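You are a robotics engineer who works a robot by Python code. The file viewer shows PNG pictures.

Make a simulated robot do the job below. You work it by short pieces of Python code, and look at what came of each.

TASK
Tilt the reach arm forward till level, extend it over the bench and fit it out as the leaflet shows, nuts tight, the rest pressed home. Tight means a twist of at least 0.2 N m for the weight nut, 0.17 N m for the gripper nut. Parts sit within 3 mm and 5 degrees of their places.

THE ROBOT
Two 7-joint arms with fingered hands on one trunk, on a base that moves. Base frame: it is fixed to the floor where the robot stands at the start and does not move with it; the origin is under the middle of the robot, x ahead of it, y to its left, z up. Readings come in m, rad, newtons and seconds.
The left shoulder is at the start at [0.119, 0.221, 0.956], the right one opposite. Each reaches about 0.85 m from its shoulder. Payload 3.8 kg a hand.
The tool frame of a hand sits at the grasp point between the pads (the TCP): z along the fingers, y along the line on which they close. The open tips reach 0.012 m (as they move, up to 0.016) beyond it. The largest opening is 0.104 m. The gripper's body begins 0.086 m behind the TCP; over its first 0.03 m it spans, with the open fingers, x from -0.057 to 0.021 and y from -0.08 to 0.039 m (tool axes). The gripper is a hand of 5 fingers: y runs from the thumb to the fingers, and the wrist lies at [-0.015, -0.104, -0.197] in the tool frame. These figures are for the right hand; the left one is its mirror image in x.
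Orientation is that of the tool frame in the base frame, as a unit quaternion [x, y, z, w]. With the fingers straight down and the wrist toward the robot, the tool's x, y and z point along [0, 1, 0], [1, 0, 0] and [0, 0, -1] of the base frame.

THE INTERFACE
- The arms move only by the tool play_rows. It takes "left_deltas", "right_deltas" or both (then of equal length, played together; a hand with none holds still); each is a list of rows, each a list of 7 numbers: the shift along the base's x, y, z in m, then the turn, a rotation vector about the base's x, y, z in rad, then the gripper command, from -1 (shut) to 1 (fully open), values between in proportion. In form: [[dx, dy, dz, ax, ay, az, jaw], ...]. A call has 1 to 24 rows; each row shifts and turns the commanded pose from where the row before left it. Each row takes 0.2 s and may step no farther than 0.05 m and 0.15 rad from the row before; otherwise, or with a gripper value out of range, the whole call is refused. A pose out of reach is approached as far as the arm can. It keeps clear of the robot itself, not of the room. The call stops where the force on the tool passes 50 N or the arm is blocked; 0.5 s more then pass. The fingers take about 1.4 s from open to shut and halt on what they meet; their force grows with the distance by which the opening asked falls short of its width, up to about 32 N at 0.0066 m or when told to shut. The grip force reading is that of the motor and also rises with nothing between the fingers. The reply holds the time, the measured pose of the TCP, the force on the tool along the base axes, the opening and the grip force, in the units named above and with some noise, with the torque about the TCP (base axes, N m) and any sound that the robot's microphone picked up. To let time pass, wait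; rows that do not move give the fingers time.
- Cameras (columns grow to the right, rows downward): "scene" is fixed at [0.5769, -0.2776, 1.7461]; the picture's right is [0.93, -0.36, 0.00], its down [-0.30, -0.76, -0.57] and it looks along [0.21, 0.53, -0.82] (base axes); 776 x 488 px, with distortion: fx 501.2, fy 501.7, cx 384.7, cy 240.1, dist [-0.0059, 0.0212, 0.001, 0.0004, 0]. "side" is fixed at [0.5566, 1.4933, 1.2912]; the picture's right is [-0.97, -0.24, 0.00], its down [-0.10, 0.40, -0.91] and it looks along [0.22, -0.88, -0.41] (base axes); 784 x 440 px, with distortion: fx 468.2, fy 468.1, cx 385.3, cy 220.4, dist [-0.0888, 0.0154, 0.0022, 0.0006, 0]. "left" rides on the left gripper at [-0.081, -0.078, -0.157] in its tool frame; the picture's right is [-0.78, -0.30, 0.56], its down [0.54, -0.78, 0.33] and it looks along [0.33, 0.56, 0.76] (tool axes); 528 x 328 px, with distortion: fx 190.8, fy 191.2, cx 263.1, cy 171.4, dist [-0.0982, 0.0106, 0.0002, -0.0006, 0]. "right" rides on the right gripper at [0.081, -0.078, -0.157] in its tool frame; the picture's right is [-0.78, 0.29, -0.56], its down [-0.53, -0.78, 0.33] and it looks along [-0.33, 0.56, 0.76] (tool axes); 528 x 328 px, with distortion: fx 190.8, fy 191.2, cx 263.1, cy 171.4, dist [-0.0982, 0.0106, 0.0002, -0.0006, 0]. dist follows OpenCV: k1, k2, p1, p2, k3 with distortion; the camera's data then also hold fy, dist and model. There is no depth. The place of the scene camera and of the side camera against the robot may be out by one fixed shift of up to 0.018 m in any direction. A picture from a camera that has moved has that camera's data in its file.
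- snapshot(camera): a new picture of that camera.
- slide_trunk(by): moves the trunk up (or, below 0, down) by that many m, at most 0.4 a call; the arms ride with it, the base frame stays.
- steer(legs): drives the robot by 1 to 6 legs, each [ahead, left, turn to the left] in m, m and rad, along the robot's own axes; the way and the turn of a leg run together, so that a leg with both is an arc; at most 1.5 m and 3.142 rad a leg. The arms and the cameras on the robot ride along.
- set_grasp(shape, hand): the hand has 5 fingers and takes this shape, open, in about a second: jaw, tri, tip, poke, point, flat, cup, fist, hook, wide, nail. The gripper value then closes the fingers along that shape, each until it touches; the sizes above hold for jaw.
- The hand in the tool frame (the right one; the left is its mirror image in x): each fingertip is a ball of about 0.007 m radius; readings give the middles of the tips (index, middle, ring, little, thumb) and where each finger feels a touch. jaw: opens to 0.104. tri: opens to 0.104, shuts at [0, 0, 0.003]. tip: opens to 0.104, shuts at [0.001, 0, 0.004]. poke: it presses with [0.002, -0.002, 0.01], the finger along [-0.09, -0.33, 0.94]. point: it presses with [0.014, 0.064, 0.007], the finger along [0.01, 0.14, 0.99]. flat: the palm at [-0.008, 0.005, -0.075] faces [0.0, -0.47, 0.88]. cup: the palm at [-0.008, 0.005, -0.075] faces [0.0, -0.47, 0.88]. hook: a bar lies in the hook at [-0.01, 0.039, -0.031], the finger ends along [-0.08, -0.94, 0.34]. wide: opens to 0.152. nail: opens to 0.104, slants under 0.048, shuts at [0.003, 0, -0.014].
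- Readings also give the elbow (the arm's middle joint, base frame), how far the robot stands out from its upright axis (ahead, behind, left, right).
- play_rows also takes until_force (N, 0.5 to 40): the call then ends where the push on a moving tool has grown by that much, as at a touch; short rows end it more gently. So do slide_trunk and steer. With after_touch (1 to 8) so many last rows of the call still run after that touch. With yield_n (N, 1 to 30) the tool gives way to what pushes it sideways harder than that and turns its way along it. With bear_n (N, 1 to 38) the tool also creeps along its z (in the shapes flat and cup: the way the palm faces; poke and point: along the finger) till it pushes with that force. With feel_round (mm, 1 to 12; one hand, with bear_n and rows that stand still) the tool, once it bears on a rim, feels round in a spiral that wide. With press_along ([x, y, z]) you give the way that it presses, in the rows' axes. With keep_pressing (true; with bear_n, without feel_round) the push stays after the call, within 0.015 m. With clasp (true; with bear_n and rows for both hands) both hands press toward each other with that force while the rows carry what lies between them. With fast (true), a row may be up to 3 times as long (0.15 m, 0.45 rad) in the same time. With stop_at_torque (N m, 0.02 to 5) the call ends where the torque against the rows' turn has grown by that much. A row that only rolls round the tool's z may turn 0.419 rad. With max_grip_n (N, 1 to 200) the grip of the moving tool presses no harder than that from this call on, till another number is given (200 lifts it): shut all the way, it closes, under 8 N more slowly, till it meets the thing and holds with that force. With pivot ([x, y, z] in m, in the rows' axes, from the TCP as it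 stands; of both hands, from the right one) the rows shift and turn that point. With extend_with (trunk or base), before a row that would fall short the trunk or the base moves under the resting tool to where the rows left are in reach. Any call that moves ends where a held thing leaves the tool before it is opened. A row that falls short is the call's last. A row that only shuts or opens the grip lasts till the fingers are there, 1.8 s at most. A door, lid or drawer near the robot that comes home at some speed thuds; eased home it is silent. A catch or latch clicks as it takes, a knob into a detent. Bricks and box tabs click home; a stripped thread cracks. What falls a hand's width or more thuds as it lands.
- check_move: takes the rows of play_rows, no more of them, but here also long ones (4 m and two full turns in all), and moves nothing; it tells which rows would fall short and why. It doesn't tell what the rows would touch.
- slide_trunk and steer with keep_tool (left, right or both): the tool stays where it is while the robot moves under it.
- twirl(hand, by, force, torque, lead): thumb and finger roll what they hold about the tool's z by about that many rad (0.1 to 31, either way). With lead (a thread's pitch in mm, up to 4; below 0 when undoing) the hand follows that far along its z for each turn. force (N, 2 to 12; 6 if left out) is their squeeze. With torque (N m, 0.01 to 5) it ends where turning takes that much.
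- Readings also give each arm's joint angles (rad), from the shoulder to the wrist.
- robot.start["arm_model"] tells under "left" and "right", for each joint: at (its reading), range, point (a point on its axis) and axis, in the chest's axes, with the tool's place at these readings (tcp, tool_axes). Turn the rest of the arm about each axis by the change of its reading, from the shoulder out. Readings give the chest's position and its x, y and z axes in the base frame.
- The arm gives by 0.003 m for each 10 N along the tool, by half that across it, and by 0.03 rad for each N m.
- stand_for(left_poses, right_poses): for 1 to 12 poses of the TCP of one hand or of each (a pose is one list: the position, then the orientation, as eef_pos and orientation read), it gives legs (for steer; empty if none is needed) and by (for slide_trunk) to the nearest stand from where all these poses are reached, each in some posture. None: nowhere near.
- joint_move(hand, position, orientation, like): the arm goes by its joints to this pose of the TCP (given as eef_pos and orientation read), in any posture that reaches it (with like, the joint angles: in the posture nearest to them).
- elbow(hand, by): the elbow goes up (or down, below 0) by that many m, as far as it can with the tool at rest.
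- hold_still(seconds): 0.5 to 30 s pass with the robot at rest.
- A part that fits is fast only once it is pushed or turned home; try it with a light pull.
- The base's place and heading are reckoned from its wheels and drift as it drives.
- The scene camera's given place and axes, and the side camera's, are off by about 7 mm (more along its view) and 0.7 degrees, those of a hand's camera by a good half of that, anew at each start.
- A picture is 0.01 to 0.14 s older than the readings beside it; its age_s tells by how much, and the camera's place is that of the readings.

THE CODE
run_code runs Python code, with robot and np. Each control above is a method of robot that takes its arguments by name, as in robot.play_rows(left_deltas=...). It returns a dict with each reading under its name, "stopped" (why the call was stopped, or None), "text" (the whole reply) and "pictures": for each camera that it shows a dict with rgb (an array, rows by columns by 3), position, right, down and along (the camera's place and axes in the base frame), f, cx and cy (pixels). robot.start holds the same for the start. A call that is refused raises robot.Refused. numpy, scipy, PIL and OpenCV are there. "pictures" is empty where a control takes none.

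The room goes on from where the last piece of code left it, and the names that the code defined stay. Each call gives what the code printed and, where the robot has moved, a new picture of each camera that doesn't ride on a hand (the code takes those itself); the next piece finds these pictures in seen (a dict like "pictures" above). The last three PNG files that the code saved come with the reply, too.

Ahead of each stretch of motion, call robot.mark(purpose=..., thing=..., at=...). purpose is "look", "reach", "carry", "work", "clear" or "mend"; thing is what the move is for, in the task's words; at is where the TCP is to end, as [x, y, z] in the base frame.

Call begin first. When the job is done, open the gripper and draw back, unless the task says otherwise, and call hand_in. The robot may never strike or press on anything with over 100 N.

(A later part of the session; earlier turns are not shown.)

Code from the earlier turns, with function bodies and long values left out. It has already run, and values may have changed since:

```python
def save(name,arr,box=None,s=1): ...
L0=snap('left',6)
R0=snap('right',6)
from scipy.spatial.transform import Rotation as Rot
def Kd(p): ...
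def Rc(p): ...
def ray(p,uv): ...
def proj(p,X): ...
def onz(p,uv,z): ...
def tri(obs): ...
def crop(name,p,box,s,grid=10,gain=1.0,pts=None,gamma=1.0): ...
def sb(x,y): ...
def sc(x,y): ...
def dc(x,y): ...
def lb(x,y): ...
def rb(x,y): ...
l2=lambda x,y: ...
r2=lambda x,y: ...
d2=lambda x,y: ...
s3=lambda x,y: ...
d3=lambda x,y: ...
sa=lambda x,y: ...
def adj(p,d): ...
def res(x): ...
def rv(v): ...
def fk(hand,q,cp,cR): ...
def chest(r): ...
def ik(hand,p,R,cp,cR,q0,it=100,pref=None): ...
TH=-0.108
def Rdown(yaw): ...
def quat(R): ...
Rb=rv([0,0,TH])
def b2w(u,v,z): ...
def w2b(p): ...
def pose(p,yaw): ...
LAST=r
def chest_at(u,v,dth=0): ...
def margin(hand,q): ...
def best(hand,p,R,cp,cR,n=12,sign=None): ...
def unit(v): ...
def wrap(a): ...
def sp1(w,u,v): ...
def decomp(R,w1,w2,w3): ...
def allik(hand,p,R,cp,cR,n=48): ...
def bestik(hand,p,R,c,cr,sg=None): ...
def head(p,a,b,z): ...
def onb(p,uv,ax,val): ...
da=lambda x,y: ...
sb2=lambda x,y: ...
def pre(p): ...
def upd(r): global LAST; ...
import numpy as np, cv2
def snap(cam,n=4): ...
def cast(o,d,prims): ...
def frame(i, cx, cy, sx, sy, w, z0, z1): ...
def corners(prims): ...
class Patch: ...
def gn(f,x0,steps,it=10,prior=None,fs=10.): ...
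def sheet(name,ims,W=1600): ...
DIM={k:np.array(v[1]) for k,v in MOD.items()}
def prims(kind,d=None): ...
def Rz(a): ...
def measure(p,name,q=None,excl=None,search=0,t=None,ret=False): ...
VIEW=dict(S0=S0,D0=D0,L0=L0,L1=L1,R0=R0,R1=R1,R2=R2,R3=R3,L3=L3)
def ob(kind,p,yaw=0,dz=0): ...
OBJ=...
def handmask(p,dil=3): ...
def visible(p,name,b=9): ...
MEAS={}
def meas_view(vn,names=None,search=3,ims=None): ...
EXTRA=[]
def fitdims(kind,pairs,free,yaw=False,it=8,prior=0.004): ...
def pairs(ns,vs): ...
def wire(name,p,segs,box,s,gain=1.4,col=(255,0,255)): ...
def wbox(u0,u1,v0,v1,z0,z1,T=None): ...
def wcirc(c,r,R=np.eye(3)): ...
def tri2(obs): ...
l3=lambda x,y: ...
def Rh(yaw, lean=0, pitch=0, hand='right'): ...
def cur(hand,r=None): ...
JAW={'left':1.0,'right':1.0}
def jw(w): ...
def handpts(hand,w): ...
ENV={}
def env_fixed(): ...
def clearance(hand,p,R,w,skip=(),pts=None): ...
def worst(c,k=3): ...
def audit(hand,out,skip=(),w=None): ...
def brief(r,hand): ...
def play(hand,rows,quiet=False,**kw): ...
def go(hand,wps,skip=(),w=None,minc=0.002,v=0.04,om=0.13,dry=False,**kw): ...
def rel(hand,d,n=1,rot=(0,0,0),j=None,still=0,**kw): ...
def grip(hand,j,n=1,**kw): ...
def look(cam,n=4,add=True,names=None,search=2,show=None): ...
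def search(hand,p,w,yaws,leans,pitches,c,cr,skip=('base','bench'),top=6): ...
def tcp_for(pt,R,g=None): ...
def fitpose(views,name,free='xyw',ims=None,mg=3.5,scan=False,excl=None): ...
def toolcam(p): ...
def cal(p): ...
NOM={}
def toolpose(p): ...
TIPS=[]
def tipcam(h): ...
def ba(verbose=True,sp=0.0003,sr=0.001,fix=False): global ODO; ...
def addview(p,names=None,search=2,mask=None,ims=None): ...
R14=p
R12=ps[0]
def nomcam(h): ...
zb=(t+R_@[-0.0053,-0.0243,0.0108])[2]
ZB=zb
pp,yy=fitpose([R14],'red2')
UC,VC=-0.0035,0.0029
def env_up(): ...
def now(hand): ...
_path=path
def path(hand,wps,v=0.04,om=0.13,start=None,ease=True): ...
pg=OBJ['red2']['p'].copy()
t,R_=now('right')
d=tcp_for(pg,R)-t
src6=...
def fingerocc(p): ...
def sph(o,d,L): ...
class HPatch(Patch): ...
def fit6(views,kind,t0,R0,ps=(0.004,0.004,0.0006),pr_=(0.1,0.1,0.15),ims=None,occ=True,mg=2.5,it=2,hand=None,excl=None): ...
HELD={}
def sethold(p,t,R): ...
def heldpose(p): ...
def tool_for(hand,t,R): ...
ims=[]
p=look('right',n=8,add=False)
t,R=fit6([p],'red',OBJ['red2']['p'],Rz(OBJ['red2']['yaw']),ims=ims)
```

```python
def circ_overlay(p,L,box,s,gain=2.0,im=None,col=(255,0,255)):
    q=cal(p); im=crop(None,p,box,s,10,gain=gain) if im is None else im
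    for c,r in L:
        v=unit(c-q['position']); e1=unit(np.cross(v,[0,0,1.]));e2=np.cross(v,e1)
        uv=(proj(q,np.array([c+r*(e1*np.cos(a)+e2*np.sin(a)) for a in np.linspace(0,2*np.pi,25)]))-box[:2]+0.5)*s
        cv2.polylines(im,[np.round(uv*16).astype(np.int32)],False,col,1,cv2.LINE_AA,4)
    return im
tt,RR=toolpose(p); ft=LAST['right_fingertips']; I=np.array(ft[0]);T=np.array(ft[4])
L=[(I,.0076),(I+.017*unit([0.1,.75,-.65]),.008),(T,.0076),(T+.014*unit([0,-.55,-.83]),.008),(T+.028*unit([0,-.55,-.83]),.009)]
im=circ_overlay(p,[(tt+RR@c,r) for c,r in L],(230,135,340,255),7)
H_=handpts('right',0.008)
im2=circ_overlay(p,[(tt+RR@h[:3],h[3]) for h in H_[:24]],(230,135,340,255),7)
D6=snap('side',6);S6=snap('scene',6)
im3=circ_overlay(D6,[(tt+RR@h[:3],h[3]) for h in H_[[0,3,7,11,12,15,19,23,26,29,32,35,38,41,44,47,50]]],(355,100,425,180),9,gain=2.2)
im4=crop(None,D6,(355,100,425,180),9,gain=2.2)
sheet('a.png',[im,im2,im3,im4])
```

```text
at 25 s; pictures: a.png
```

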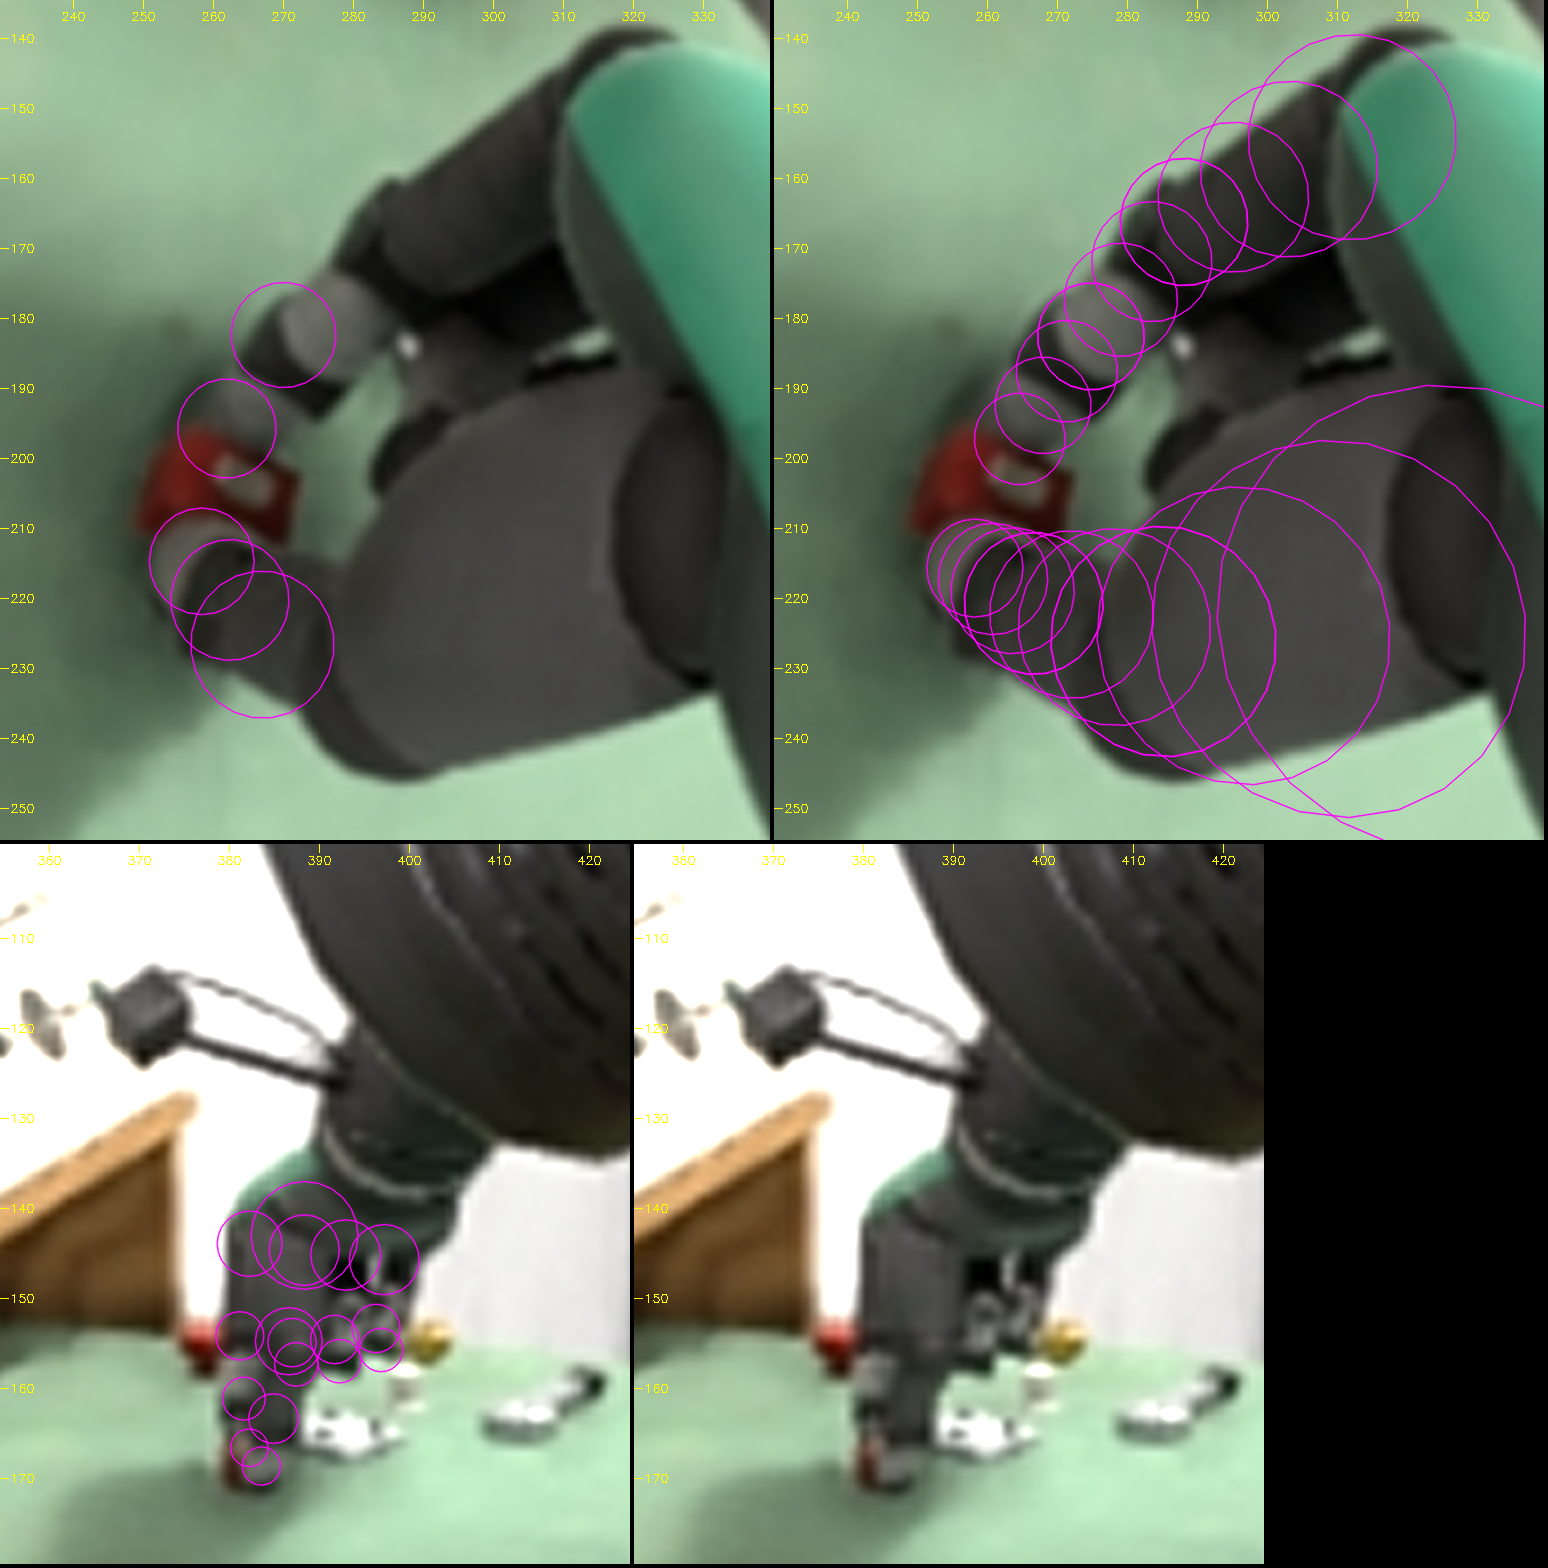

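```python
def fingerocc(p):
    h=p['cam']; t,R=toolpose(p); ft=p['read'][h+'_fingertips']; s=1 if h=='right' else -1
    I=np.array(ft[0]); T=np.array(ft[4]); c=(I+T)/2; a=p['read'][h+'_gripper_width']/2+0.007
    I=np.array([I[0]*.4,c[1]+a,I[2]]); T=np.array([T[0]*.4,c[1]-a,T[2]])
    di=unit([0.02*s,0.62,-0.78]); dt=unit([-0.03*s,-0.42,-0.9])
    return [(t+R@(I+di*k),0.0076,0) for k in np.arange(0,0.0301,0.003)],[(t+R@(T+dt*k),0.0076,1) for k in np.arange(0,0.0301,0.003)]
ims=[]
t,R=fit6([p],'red',OBJ['red2']['p'],Rz(OBJ['red2']['yaw']),ims=ims); sethold(p,t,R)
OBJ['red2']['gone']=True
zs=np.mean([OBJ[n]['p'][2] for n in('sock1','sock2','ring')]); print(zs)
ps_=OBJ['sock2']['p'].copy(); ps_[2]=zs+0.013+0.010
tp,Rp=tool_for('right',ps_,Rz(TH+np.pi/2)); print(w2b(tp),Rb.T@Rp)
t0,R0_=now('right')
robot.mark(purpose="carry",thing="first red switch to the right socket on the base",at=(tp-[0,0,0.014]).tolist())
r=go('right',[(t0+[0,0,0.03],None,None,0.025),(b2w(-0.05,-0.13,0.85),Rp),(tp+[0,0,0.02],Rp,None,0.03),(tp,Rp,None,0.015)],w=0.012)
p=look('right',n=8,add=False); save('b.png',np.clip(p['rgb']*1.5,0,255),None,3)
t,R=fit6([p],'red',*heldpose(p),ims=ims)
ims.append(crop(None,p,(225,175,295,245),10,gain=2.2))
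sheet('a.png',ims)
```

```text
red at [-0.0071 -0.3686  0.7934] yaw 36.6 tilt(u,v) [-1.8 -4.1] rms 2.2 sd [0.1  0.19 0.26] [1.3 1.2 1. ]
in tool [-0.0004  0.0022  0.0007]
0.7966753544229968
[-0.0375 -0.0404  0.8203] [[ 0.0732  0.9961  0.0503]
 [ 0.9912 -0.0782  0.1069]
 [ 0.1104  0.042  -0.993 ]]
rows 15 clear [('bench', 11.9), ('tower', 12.9), ('boom', 14.0), ('base', 17.3)] ik [0.73, 0.57, 0.45, 0.43, 0.56, 0.59]
right t 28.1 stop: None | b [-0.0373 -0.0376  0.8207] yaw -5.1 z [ 0.054  0.104 -0.993] F [ 0.1 -0.3  1.3] T [ 0.01 -0.01  0.  ] w 0.0118 g 11.5 tips [0.003, 0.0115, 0.0043] [0.0007, -0.0109, 0.0014] elb [-0.32 -0.34  0.94] q [ 0.86  0.52 -1.    1.92  0.3  -1.46  1.17]
   > right_touch: [[0.0015, 0.007, 0.0033], -, -, -, [0.0011, -0.0058, 0.0024]]
   > right joints allow a turn about the tool's z of: [0.873, -3.84]
red at [-0.0341 -0.0369  0.8207] yaw 91.0 tilt(u,v) [-2.5 -0.5] rms 4.1 sd [0.16 0.15 0.26] [1.4 1.6 1.3]
at 28 s; pictures: scene, side, b.png, a.png
```

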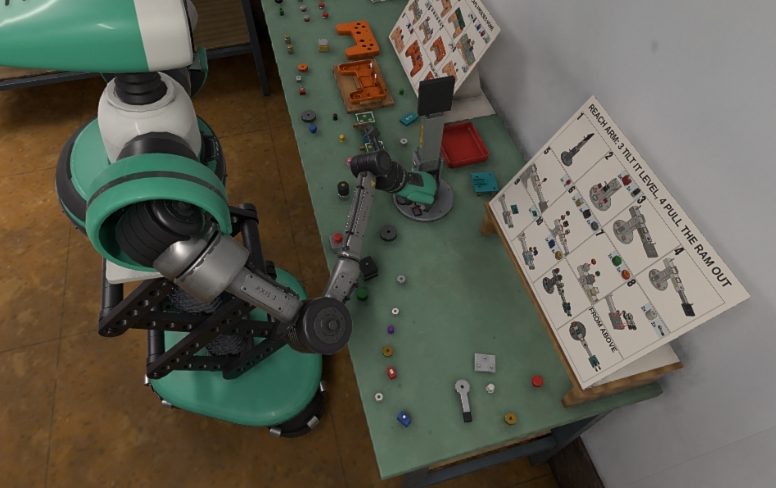

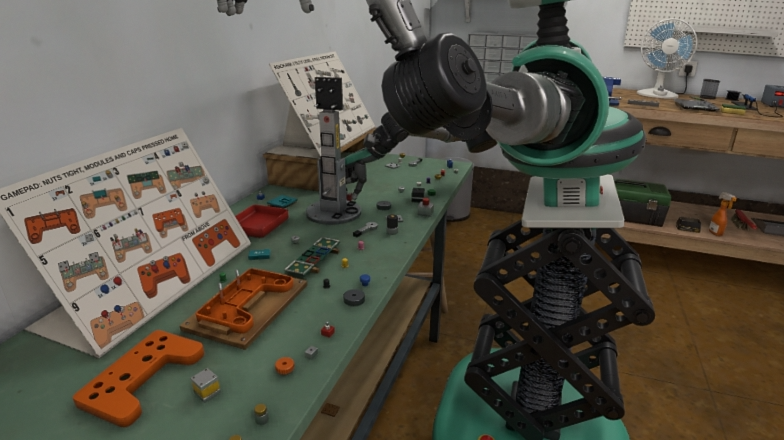

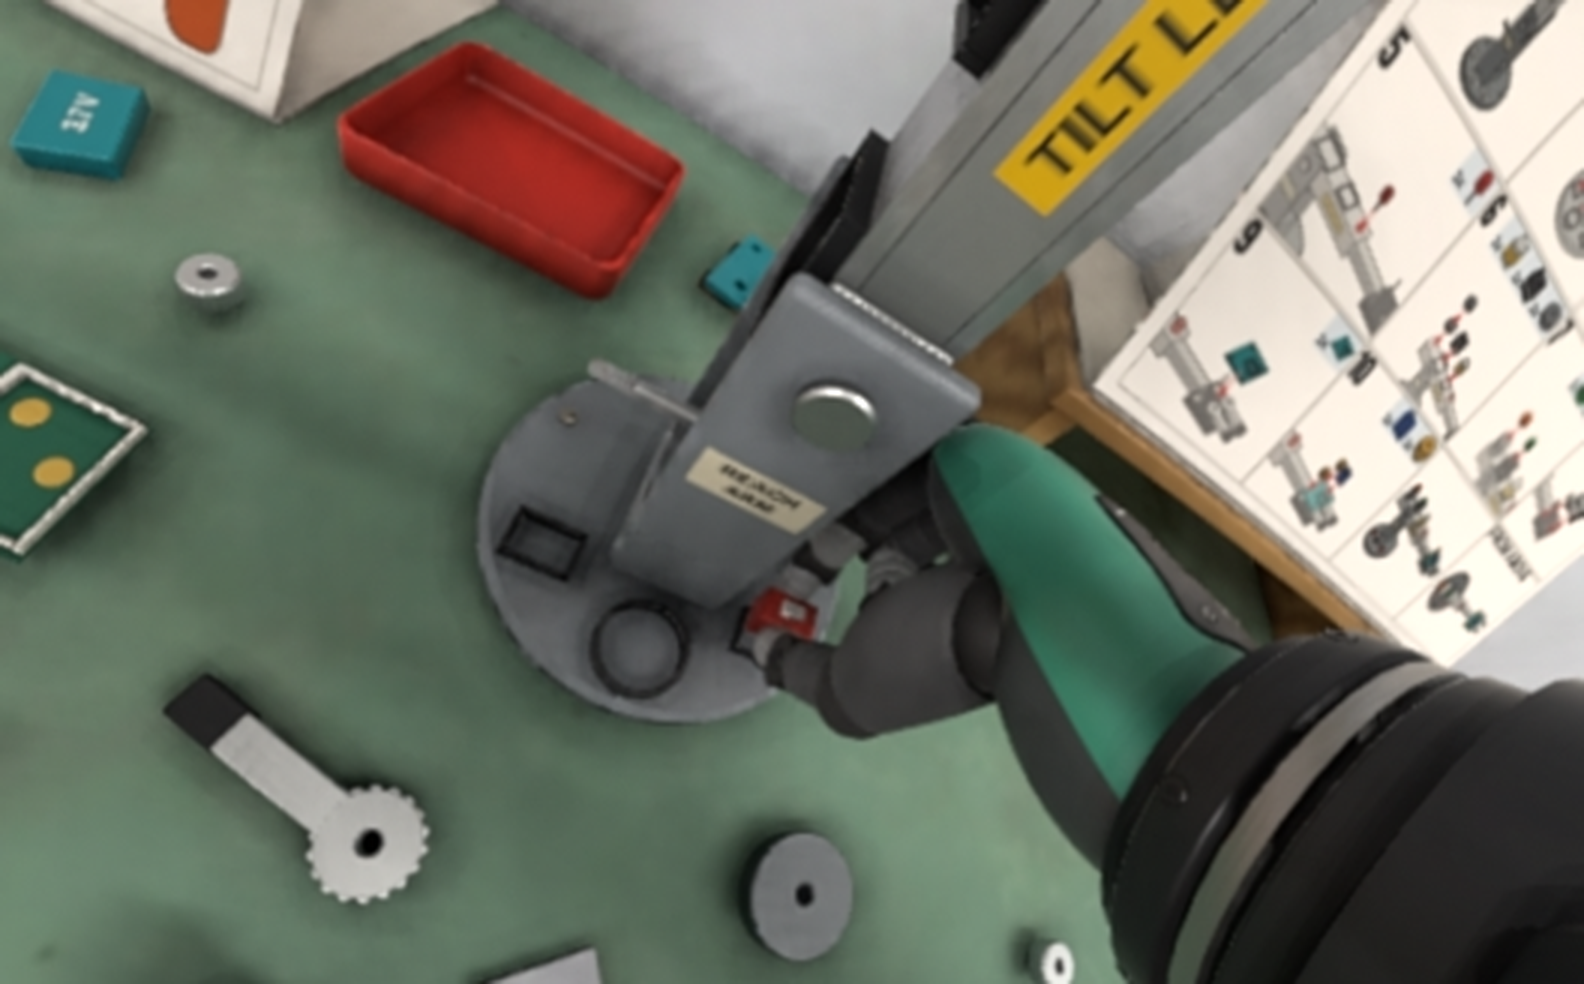

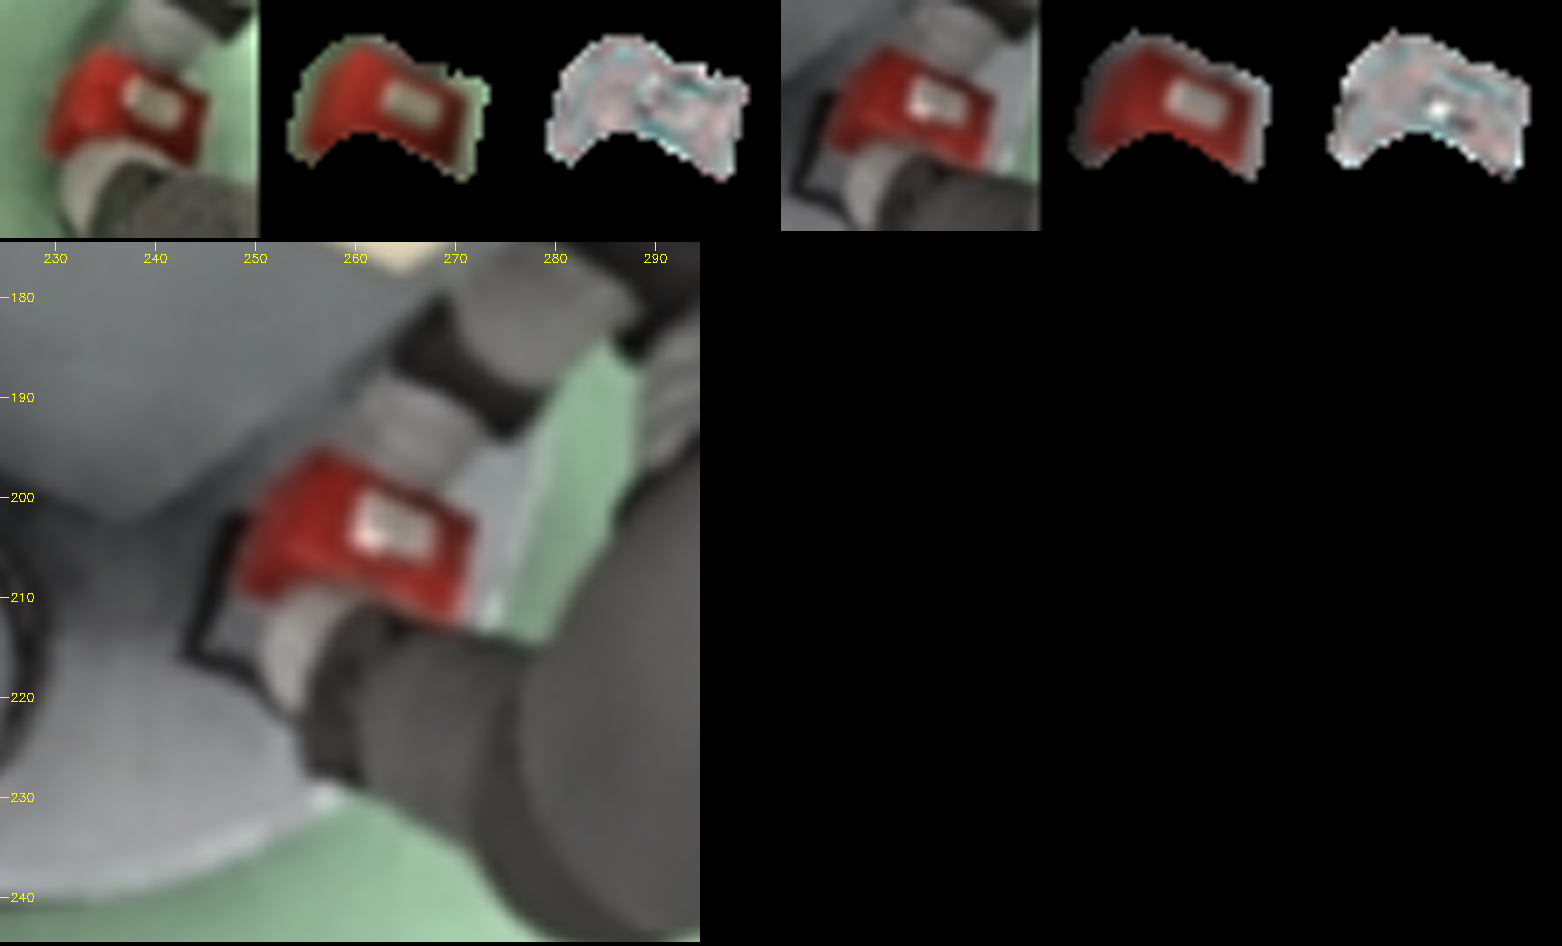

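```python
p=look('right',n=8,add=False); print(p['position'],w2b(toolpose(p)[0])); Rh1=p
ims=[]; addview(p,['sock1','ring','weight1','greynut2','spacer1'],3,ims=ims)
fitdims('sock',pairs(['sock1','sock2'],['R3',p['name']]),[0,1,2,3],True)
fitdims('ring',pairs(['ring'],['R3',p['name'],'L3']),[0,1,2])
fitdims('weight',pairs(['weight1','weight2'],['R3',p['name'],'L3','D0']),[0,1,2])
for vn in VIEW: meas_view(vn,[n for n in('sock1','sock2','ring') if (vn,n) in MEAS] or ['green'],0)
ba(sp=0.0004,sr=0.0007)
for n in ('sock1','sock2','ring'): print(n,w2b(OBJ[n]['p']))
t,R=fit6([p],'red',*heldpose(p),ims=ims)
so=OBJ['sock2']; dS=DIM['sock']; b=w2b(so['p'])
ims.append(wire(None,p,wbox(b[0]-dS[1]/2-dS[2],b[0]+dS[1]/2+dS[2],b[1]-dS[0]/2-dS[2],b[1]+dS[0]/2+dS[2],b[2],b[2])[:1],(225,175,295,245),10,gain=2.5))
sheet('a.png',ims)
```

```text
[0.8579 0.4521 0.9819] [-0.0359 -0.0372  0.8205]
sock [20.9 13.3  2.1  3.1] sd [0.2 0.2 0.1 0.3] yaw {'sock1': (89.7, 0.5), 'sock2': (89.2, 1.0)} rms 3.9
ring [14.2  2.7  4.9] sd [0.1 0.1 0.4] yaw {} rms 4.5
weight [19.8 11.5  3.5] sd [0.  0.2 0. ] yaw {} rms 2.7
HE L [ 1.   1.1  0.  -8.7  4.7 -5.6 -0.9 -2.  -1.6] [1.5 1.5 1.7] R [-0.5 -1.2 -6.6 -7.  -7.6 -0.8 -1.6 -1.7 -1.9] [0.6 0.6 0.8] extra [-0.9  0.2  0.4 -0.9 -1.4  0.6 -0.6  0.8]
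R16 1 med 0.12 dp [ 0.4  0.2 -0.2  0.3 -0.2  0.3] []
R20 4 med 0.19 dp [ 0.1 -0.1 -0.  -0.1 -0.  -0.4] []
sock1 [-0.0358  0.0469  0.7967]
sock2 [-0.0359 -0.0406  0.7963]
ring [-0.0562  0.0034  0.7975]
red at [-0.0343 -0.0369  0.8205] yaw 91.1 tilt(u,v) [-0.3  0.3] rms 3.8 sd [0.14 0.14 0.29] [1.3 1.6 1.1]
at 28 s; pictures: a.png
```

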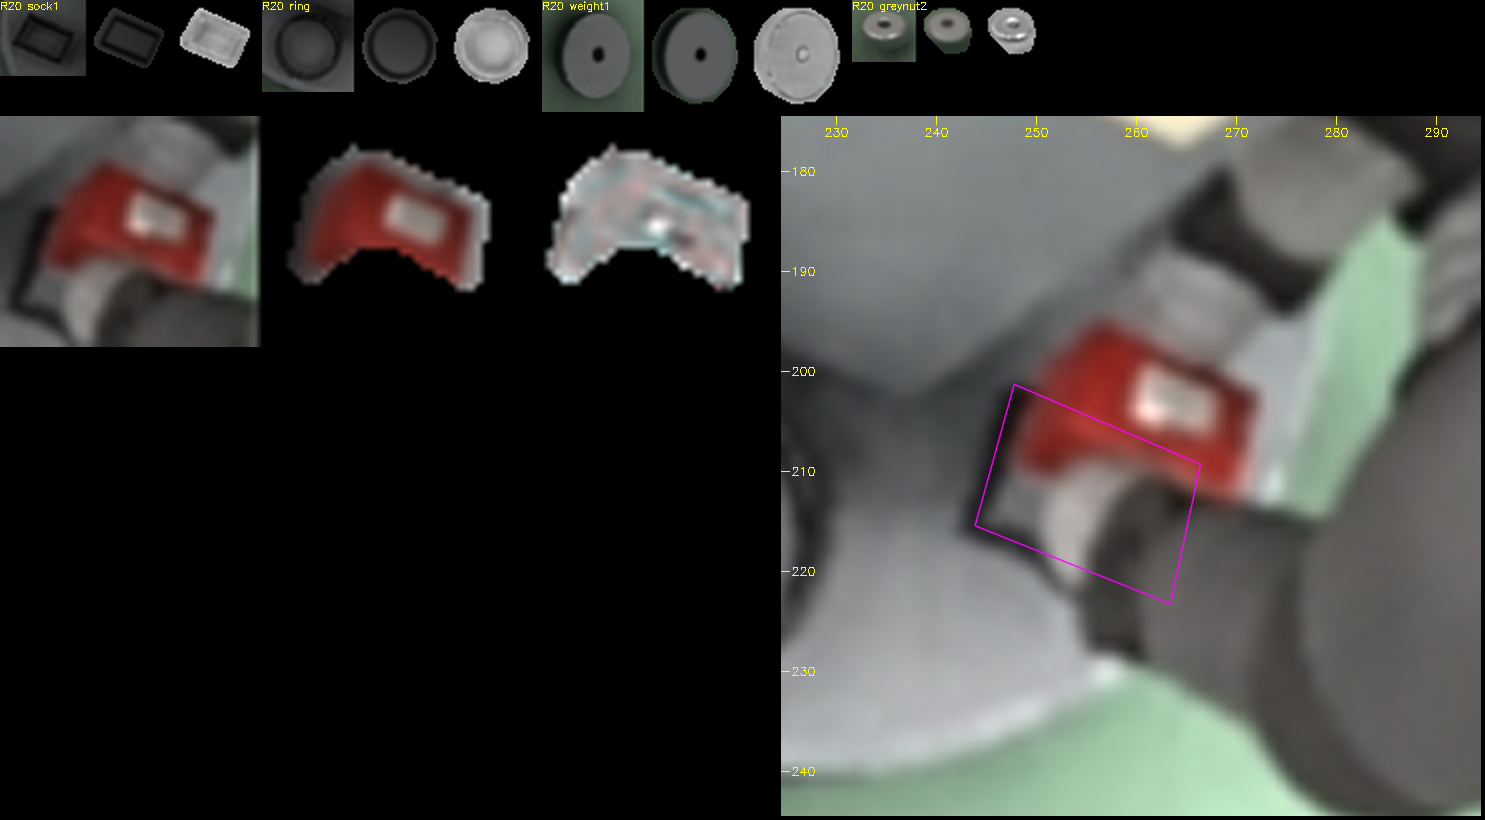

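```python
sethold(p,t,R)
def nudge(hand,tp,Rp,n=3,still=1,**kw):
    t0,R0_=now(hand); return rel(hand,tp-t0,n,Rot.from_matrix(Rp@R0_.T).as_rotvec(),still=still,**kw)
ps_=OBJ['sock2']['p'].copy(); ps_[2]=0.7967+0.013+0.003
tp,Rp=tool_for('right',ps_,Rz(TH+np.radians(89.7)))
r=nudge('right',tp,Rp)
p=look('right',n=6,add=False); ims=[]; addview(p,['sock1','ring','weight1','greynut2'],2); ba(sp=0.0004,sr=0.0007)
t,R=fit6([p],'red',*heldpose(p),ims=ims); print(w2b(t)-w2b(ps_))
ims.append(crop(None,p,(225,175,295,245),10,gain=2.2)); sheet('a.png',ims)
```

```text
in tool [0.0005 0.0015 0.0001]
right t 29.0 stop: None | b [-0.0384 -0.0428  0.8119] yaw -5.8 z [ 0.053  0.102 -0.993] F [ 0.8  0.4 -0.8] T [ 0.01 -0.01 -0.01] w 0.0117 g 11.8 tips [0.003, 0.0115, 0.0043] [0.0007, -0.0109, 0.0014] elb [-0.33 -0.34  0.94] q [ 0.84  0.54 -1.    1.92  0.29 -1.44  1.18]
   > right_touch: [[0.0016, 0.0074, 0.003], -, -, -, [0.0014, -0.0057, 0.0031]]
   > right joints allow a turn about the tool's z of: [0.873, -3.84]
HE L [ 1.7  1.   0.3 -8.7  4.9 -6.1 -0.7 -2.4 -1.7] [1.5 1.5 1.7] R [-0.5 -1.6 -6.6 -7.  -7.  -1.4 -1.  -1.6 -2.8] [0.6 0.5 0.8] extra [-0.9  0.2  0.2 -0.9 -1.5  0.8 -0.7  1. ]
R20 4 med 0.11 dp [-0.2 -0.6 -0.4 -0.5  0.2 -0.5] []
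R21 4 med 0.07 dp [ 0.4  0.7  0.6  0.5 -0.4  0.1] []
red at [-0.0363 -0.0424  0.8121] yaw 89.5 tilt(u,v) [-1.  -0.3] rms 4.0 sd [0.17 0.15 0.26] [1.5 1.7 1.4]
[-0.0004 -0.0018 -0.0006]
at 29 s; pictures: scene, side, a.png
```

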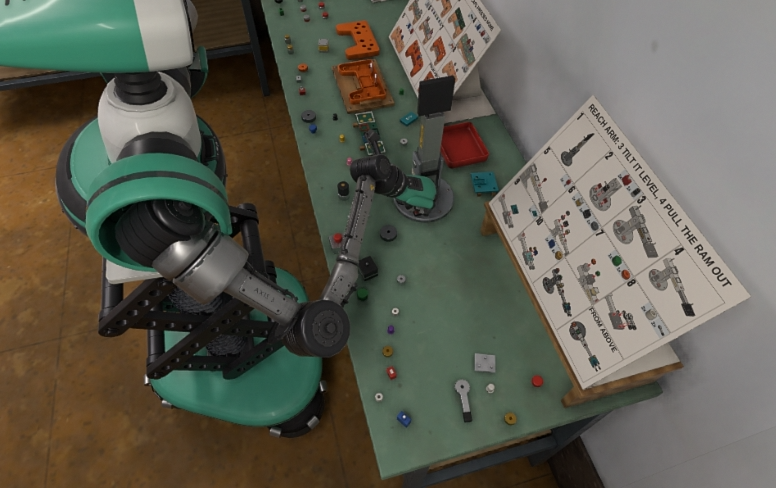

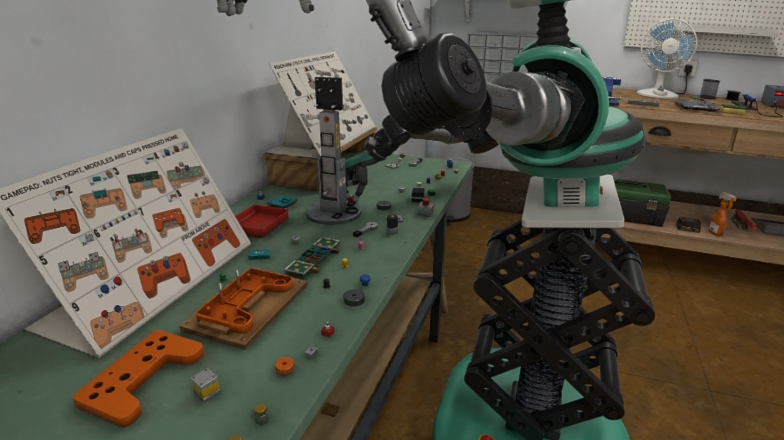

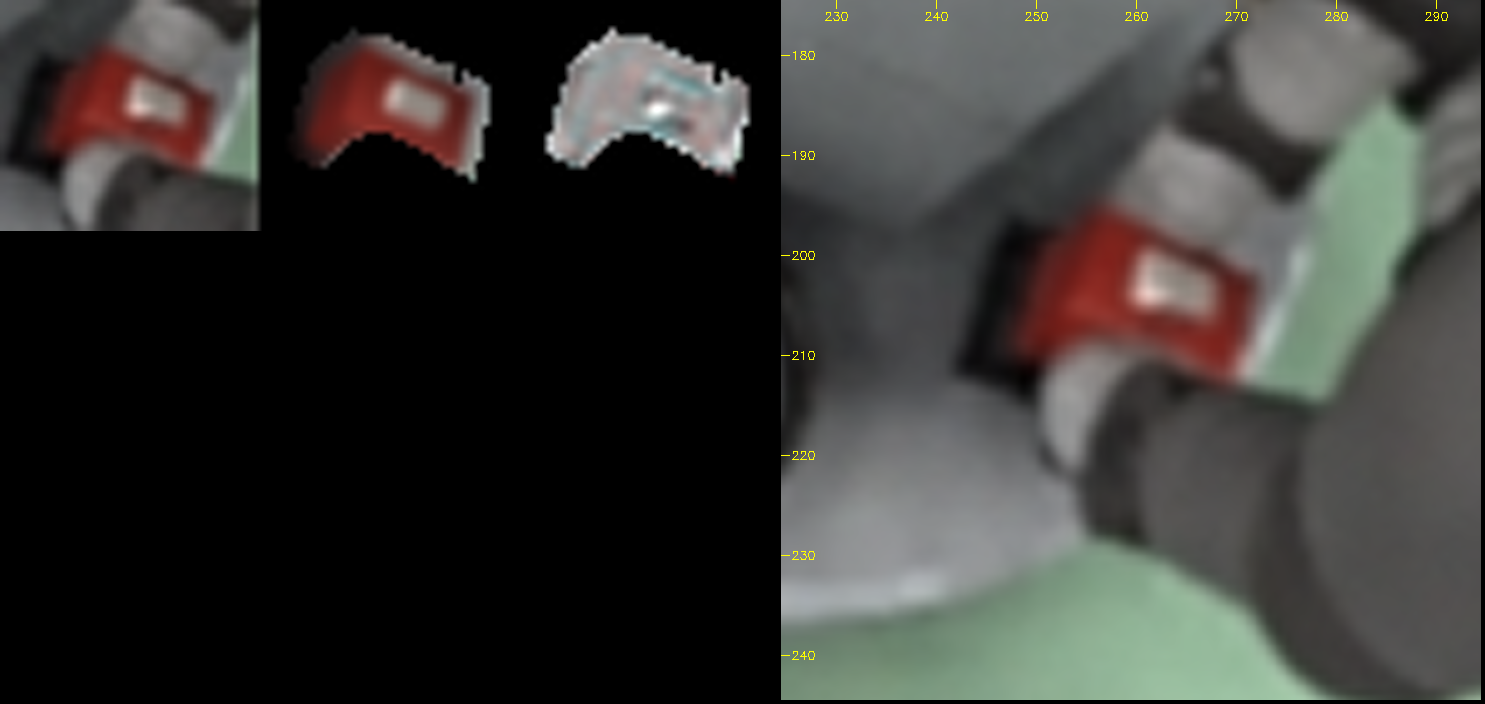

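```python
def rowsb(L,hand,j=None):
    j=JAW[hand] if j is None else j
    return [[float(x) for x in np.r_[Rb@np.array(d[:3],float),np.zeros(3) if len(d)==3 else Rb@np.array(d[3:6],float),j]] for d in L]
robot.mark(purpose="work",thing="press the first red switch home",at=(tp-[0,0,0.007]).tolist())
r=play('right',rowsb([[0.0003,0.0014,-0.0005],[0,0,-0.0005]]+[[0,0,-0.001]]*10,'right'),until_force=4)
p=look('right',n=6,add=False); ims=[]; addview(p,['sock1','ring','weight1','greynut2'],2); ba(sp=0.0005,sr=0.0007)
t,R=fit6([p],'red',*heldpose(p),ims=ims); print(w2b(t)-w2b(OBJ['sock2']['p']))
ims.append(crop(None,p,(225,175,295,245),10,gain=2.2)); sheet('a.png',ims)
```

```text
right t 31.8 stop: stopped in row 11 (right hand): the force on the tool changed by as much as was asked; the commanded pose now lies on the row's line, as far along as the tool got | b [-0.0375 -0.0426  0.8047] yaw -6.1 z [ 0.049  0.106 -0.993] F [-0.1 -1.1  1.9] T [0.02 0.02 0.02] w 0.0117 g 11.4 tips [0.003, 0.0115, 0.0043] [0.0007, -0.0109, 0.0014] elb [-0.33 -0.34  0.94] q [ 0.84  0.53 -1.    1.9   0.28 -1.43  1.18]
   > right_touch: [[0.0018, 0.0069, 0.0036], -, -, -, [0.0011, -0.0065, 0.0031]]
   > right joints allow a turn about the tool's z of: [0.873, -3.84]
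   > stopped in row 11 (right hand): the force on the tool changed by as much as was asked; the commanded pose now lies on the row's line, as far along as the tool got
HE L [ 1.8  1.1  0.5 -8.   5.  -6.1 -0.5 -2.3 -1.7] [1.5 1.5 1.7] R [-0.8 -1.6 -7.1 -6.9 -5.8 -1.1 -0.4 -1.1 -3. ] [0.6 0.6 0.8] extra [-0.9  0.4  0.2 -0.8 -1.3  0.8 -0.5  1. ]
R21 4 med 0.09 dp [ 0.7  0.6  0.4  0.3 -0.4  0. ] []
R22 4 med 0.1 dp [-0.6  0.5  0.7  0.1  0.2 -0.1] []
red at [-0.0349 -0.0416  0.8049] yaw 92.3 tilt(u,v) [-0.4 -3.7] rms 3.3 sd [0.21 0.15 0.27] [1.3 1.5 1.3]
[ 0.0009 -0.0004  0.009 ]
at 32 s; pictures: scene, side, a.png
```

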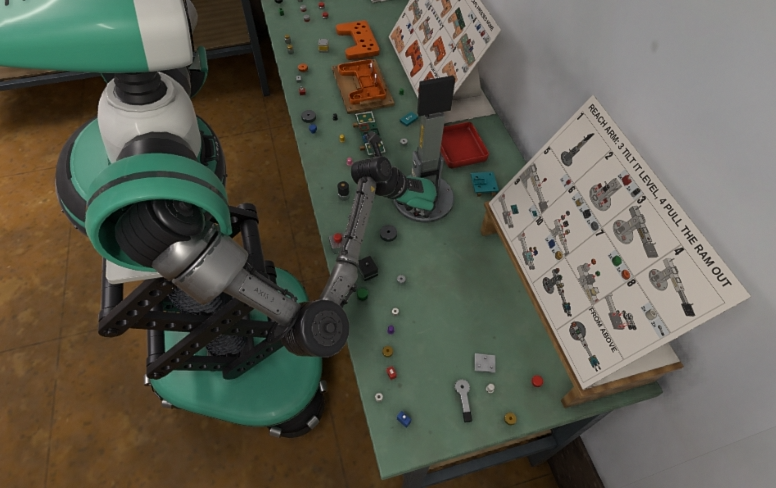

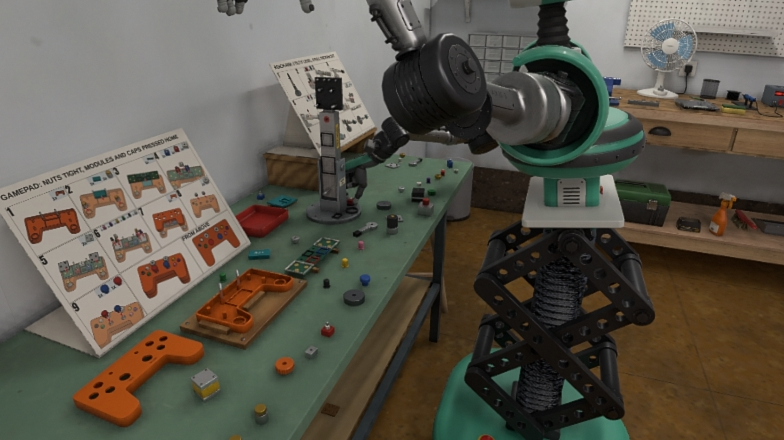

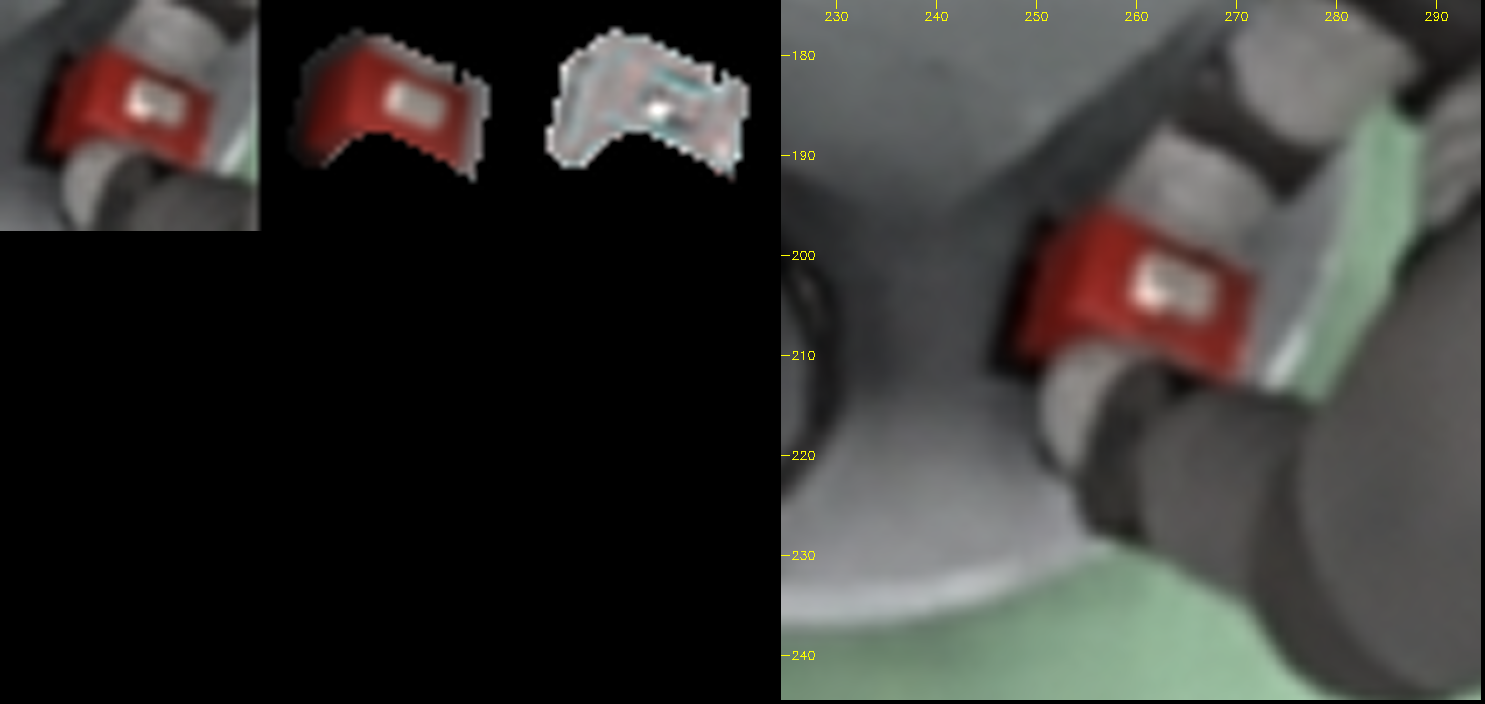

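```python
r=play('right',rowsb([[0,0,-0.0007]]*10,'right'),until_force=11)
p=look('right',n=6,add=False); ims=[]; addview(p,['sock1','ring','weight1','greynut2'],2); ba(sp=0.0005,sr=0.0007)
t,R=fit6([p],'red',*heldpose(p),ims=ims); print(w2b(t)-w2b(OBJ['sock2']['p']))
ims.append(crop(None,p,(225,175,295,245),10,gain=2.2)); sheet('a.png',ims)
```

```text
right t 34.1 stop: None | b [-0.0369 -0.0418  0.8033] yaw -6.0 z [ 0.056  0.107 -0.993] F [ 0.3 -2.1 10.6] T [ 0.01 -0.03  0.03] w 0.0126 g 11.8 tips [0.0013, 0.0113, 0.0025] [0.0007, -0.0109, 0.0014] elb [-0.33 -0.34  0.94] q [ 0.83  0.53 -1.    1.9   0.27 -1.42  1.19]
   > right_touch: [[0.0015, 0.007, 0.0038], -, -, -, [0.0013, -0.0068, 0.0039]]
   > right joints allow a turn about the tool's z of: [1.92, -3.84]
   > heard: snap
HE L [ 2.   1.   0.7 -7.9  5.1 -6.  -0.4 -2.3 -1.6] [1.5 1.5 1.7] R [-0.8 -1.6 -7.  -6.8 -5.6 -1.  -0.2 -1.1 -3.2] [0.6 0.6 0.8] extra [-0.9  0.3  0.2 -0.8 -1.3  0.8 -0.5  1. ]
R22 4 med 0.1 dp [-0.5  0.3  0.8 -0.   0.2 -0.2] []
R23 4 med 0.09 dp [-0.1  0.7 -0.4  0.3  0.1  0.4] []
red at [-0.0345 -0.0426  0.8038] yaw 91.3 tilt(u,v) [-0.4 -5.1] rms 2.8 sd [0.2  0.18 0.3 ] [0.9 1.3 1. ]
[ 0.0012 -0.0012  0.0078]
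at 34 s; pictures: scene, side, a.png
```

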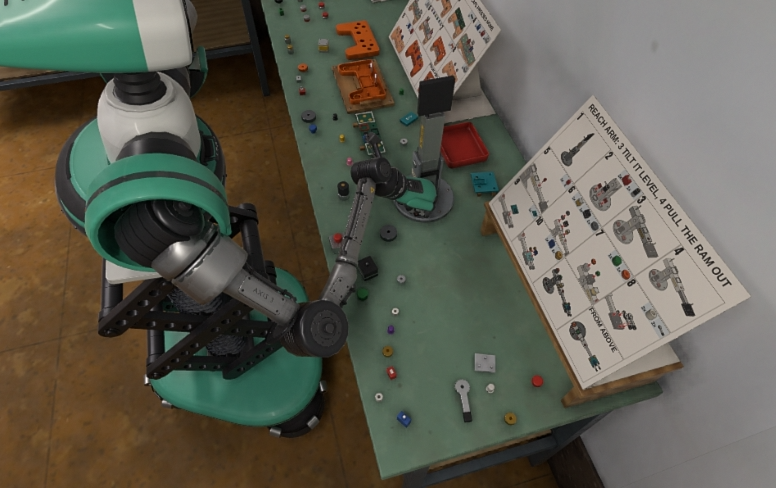

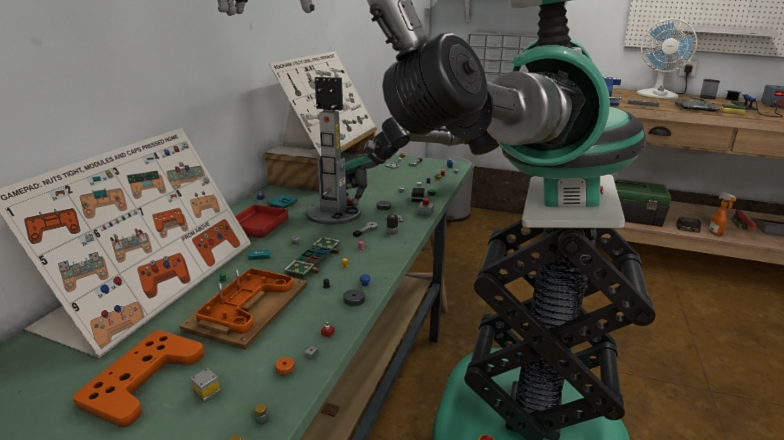

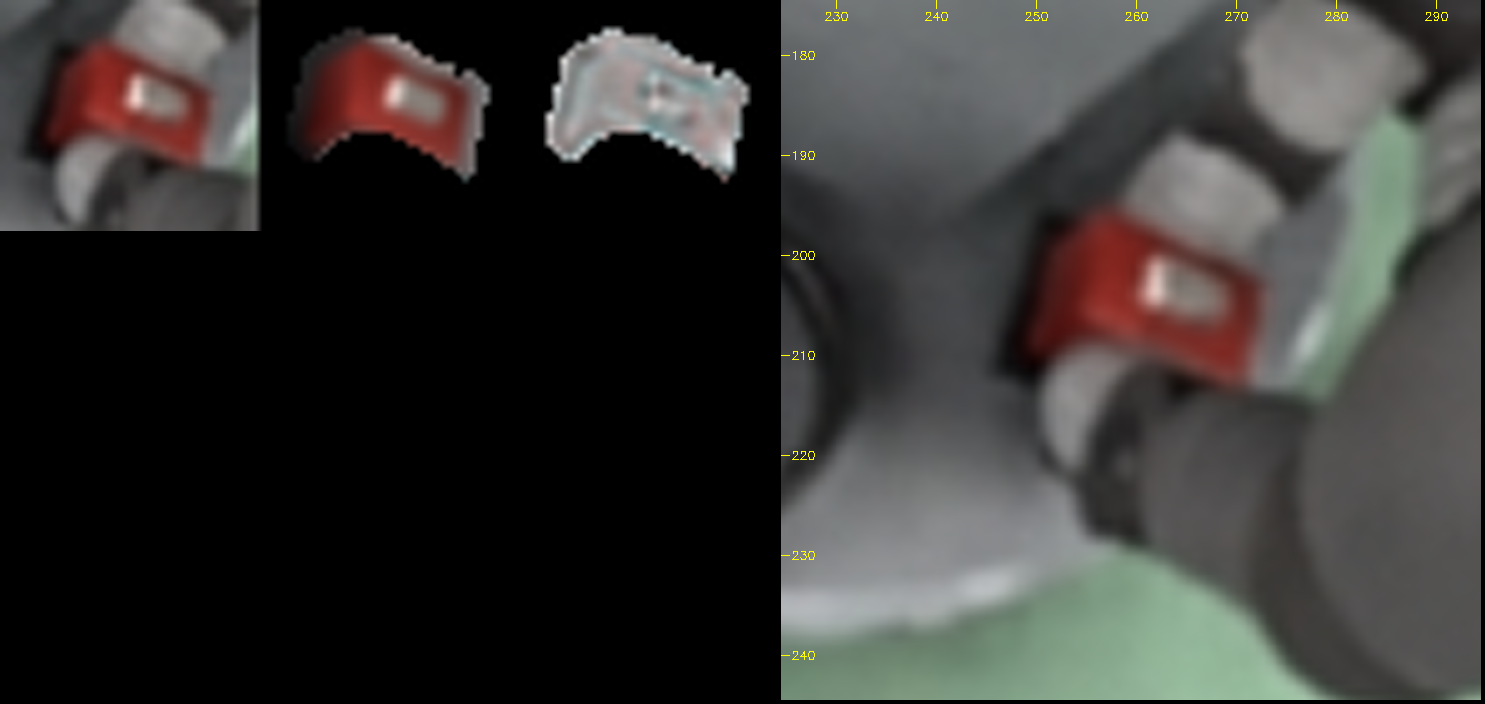

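```python
r=play('right',rowsb([[0,0,0.003],[0,0,0.003],[0,0,0.002],[0,0,0.001],[0,0,0],[0,0,0]],'right'))
```

```text
right t 35.4 stop: None | b [-0.0377 -0.042   0.8052] yaw -6.0 z [ 0.049  0.106 -0.993] F [ 2.9  1.8 -1.9] T [-0.01 -0.    0.05] w 0.0123 g 11.9 tips [0.0013, 0.0113, 0.0025] [0.0007, -0.0109, 0.0014] elb [-0.33 -0.34  0.94] q [ 0.83  0.53 -1.    1.91  0.28 -1.43  1.18]
   > left_mean force: [-0.1, 0.51, 0.24]
   > right_mean force: [3.52, 1.27, -2.35]
   > right_touch: [[0.0007, 0.0066, 0.0036], -, -, -, [0.0018, -0.0064, 0.0037]]
   > right joints allow a turn about the tool's z of: [0.873, -3.84]
at 35 s; pictures: scene, side
```

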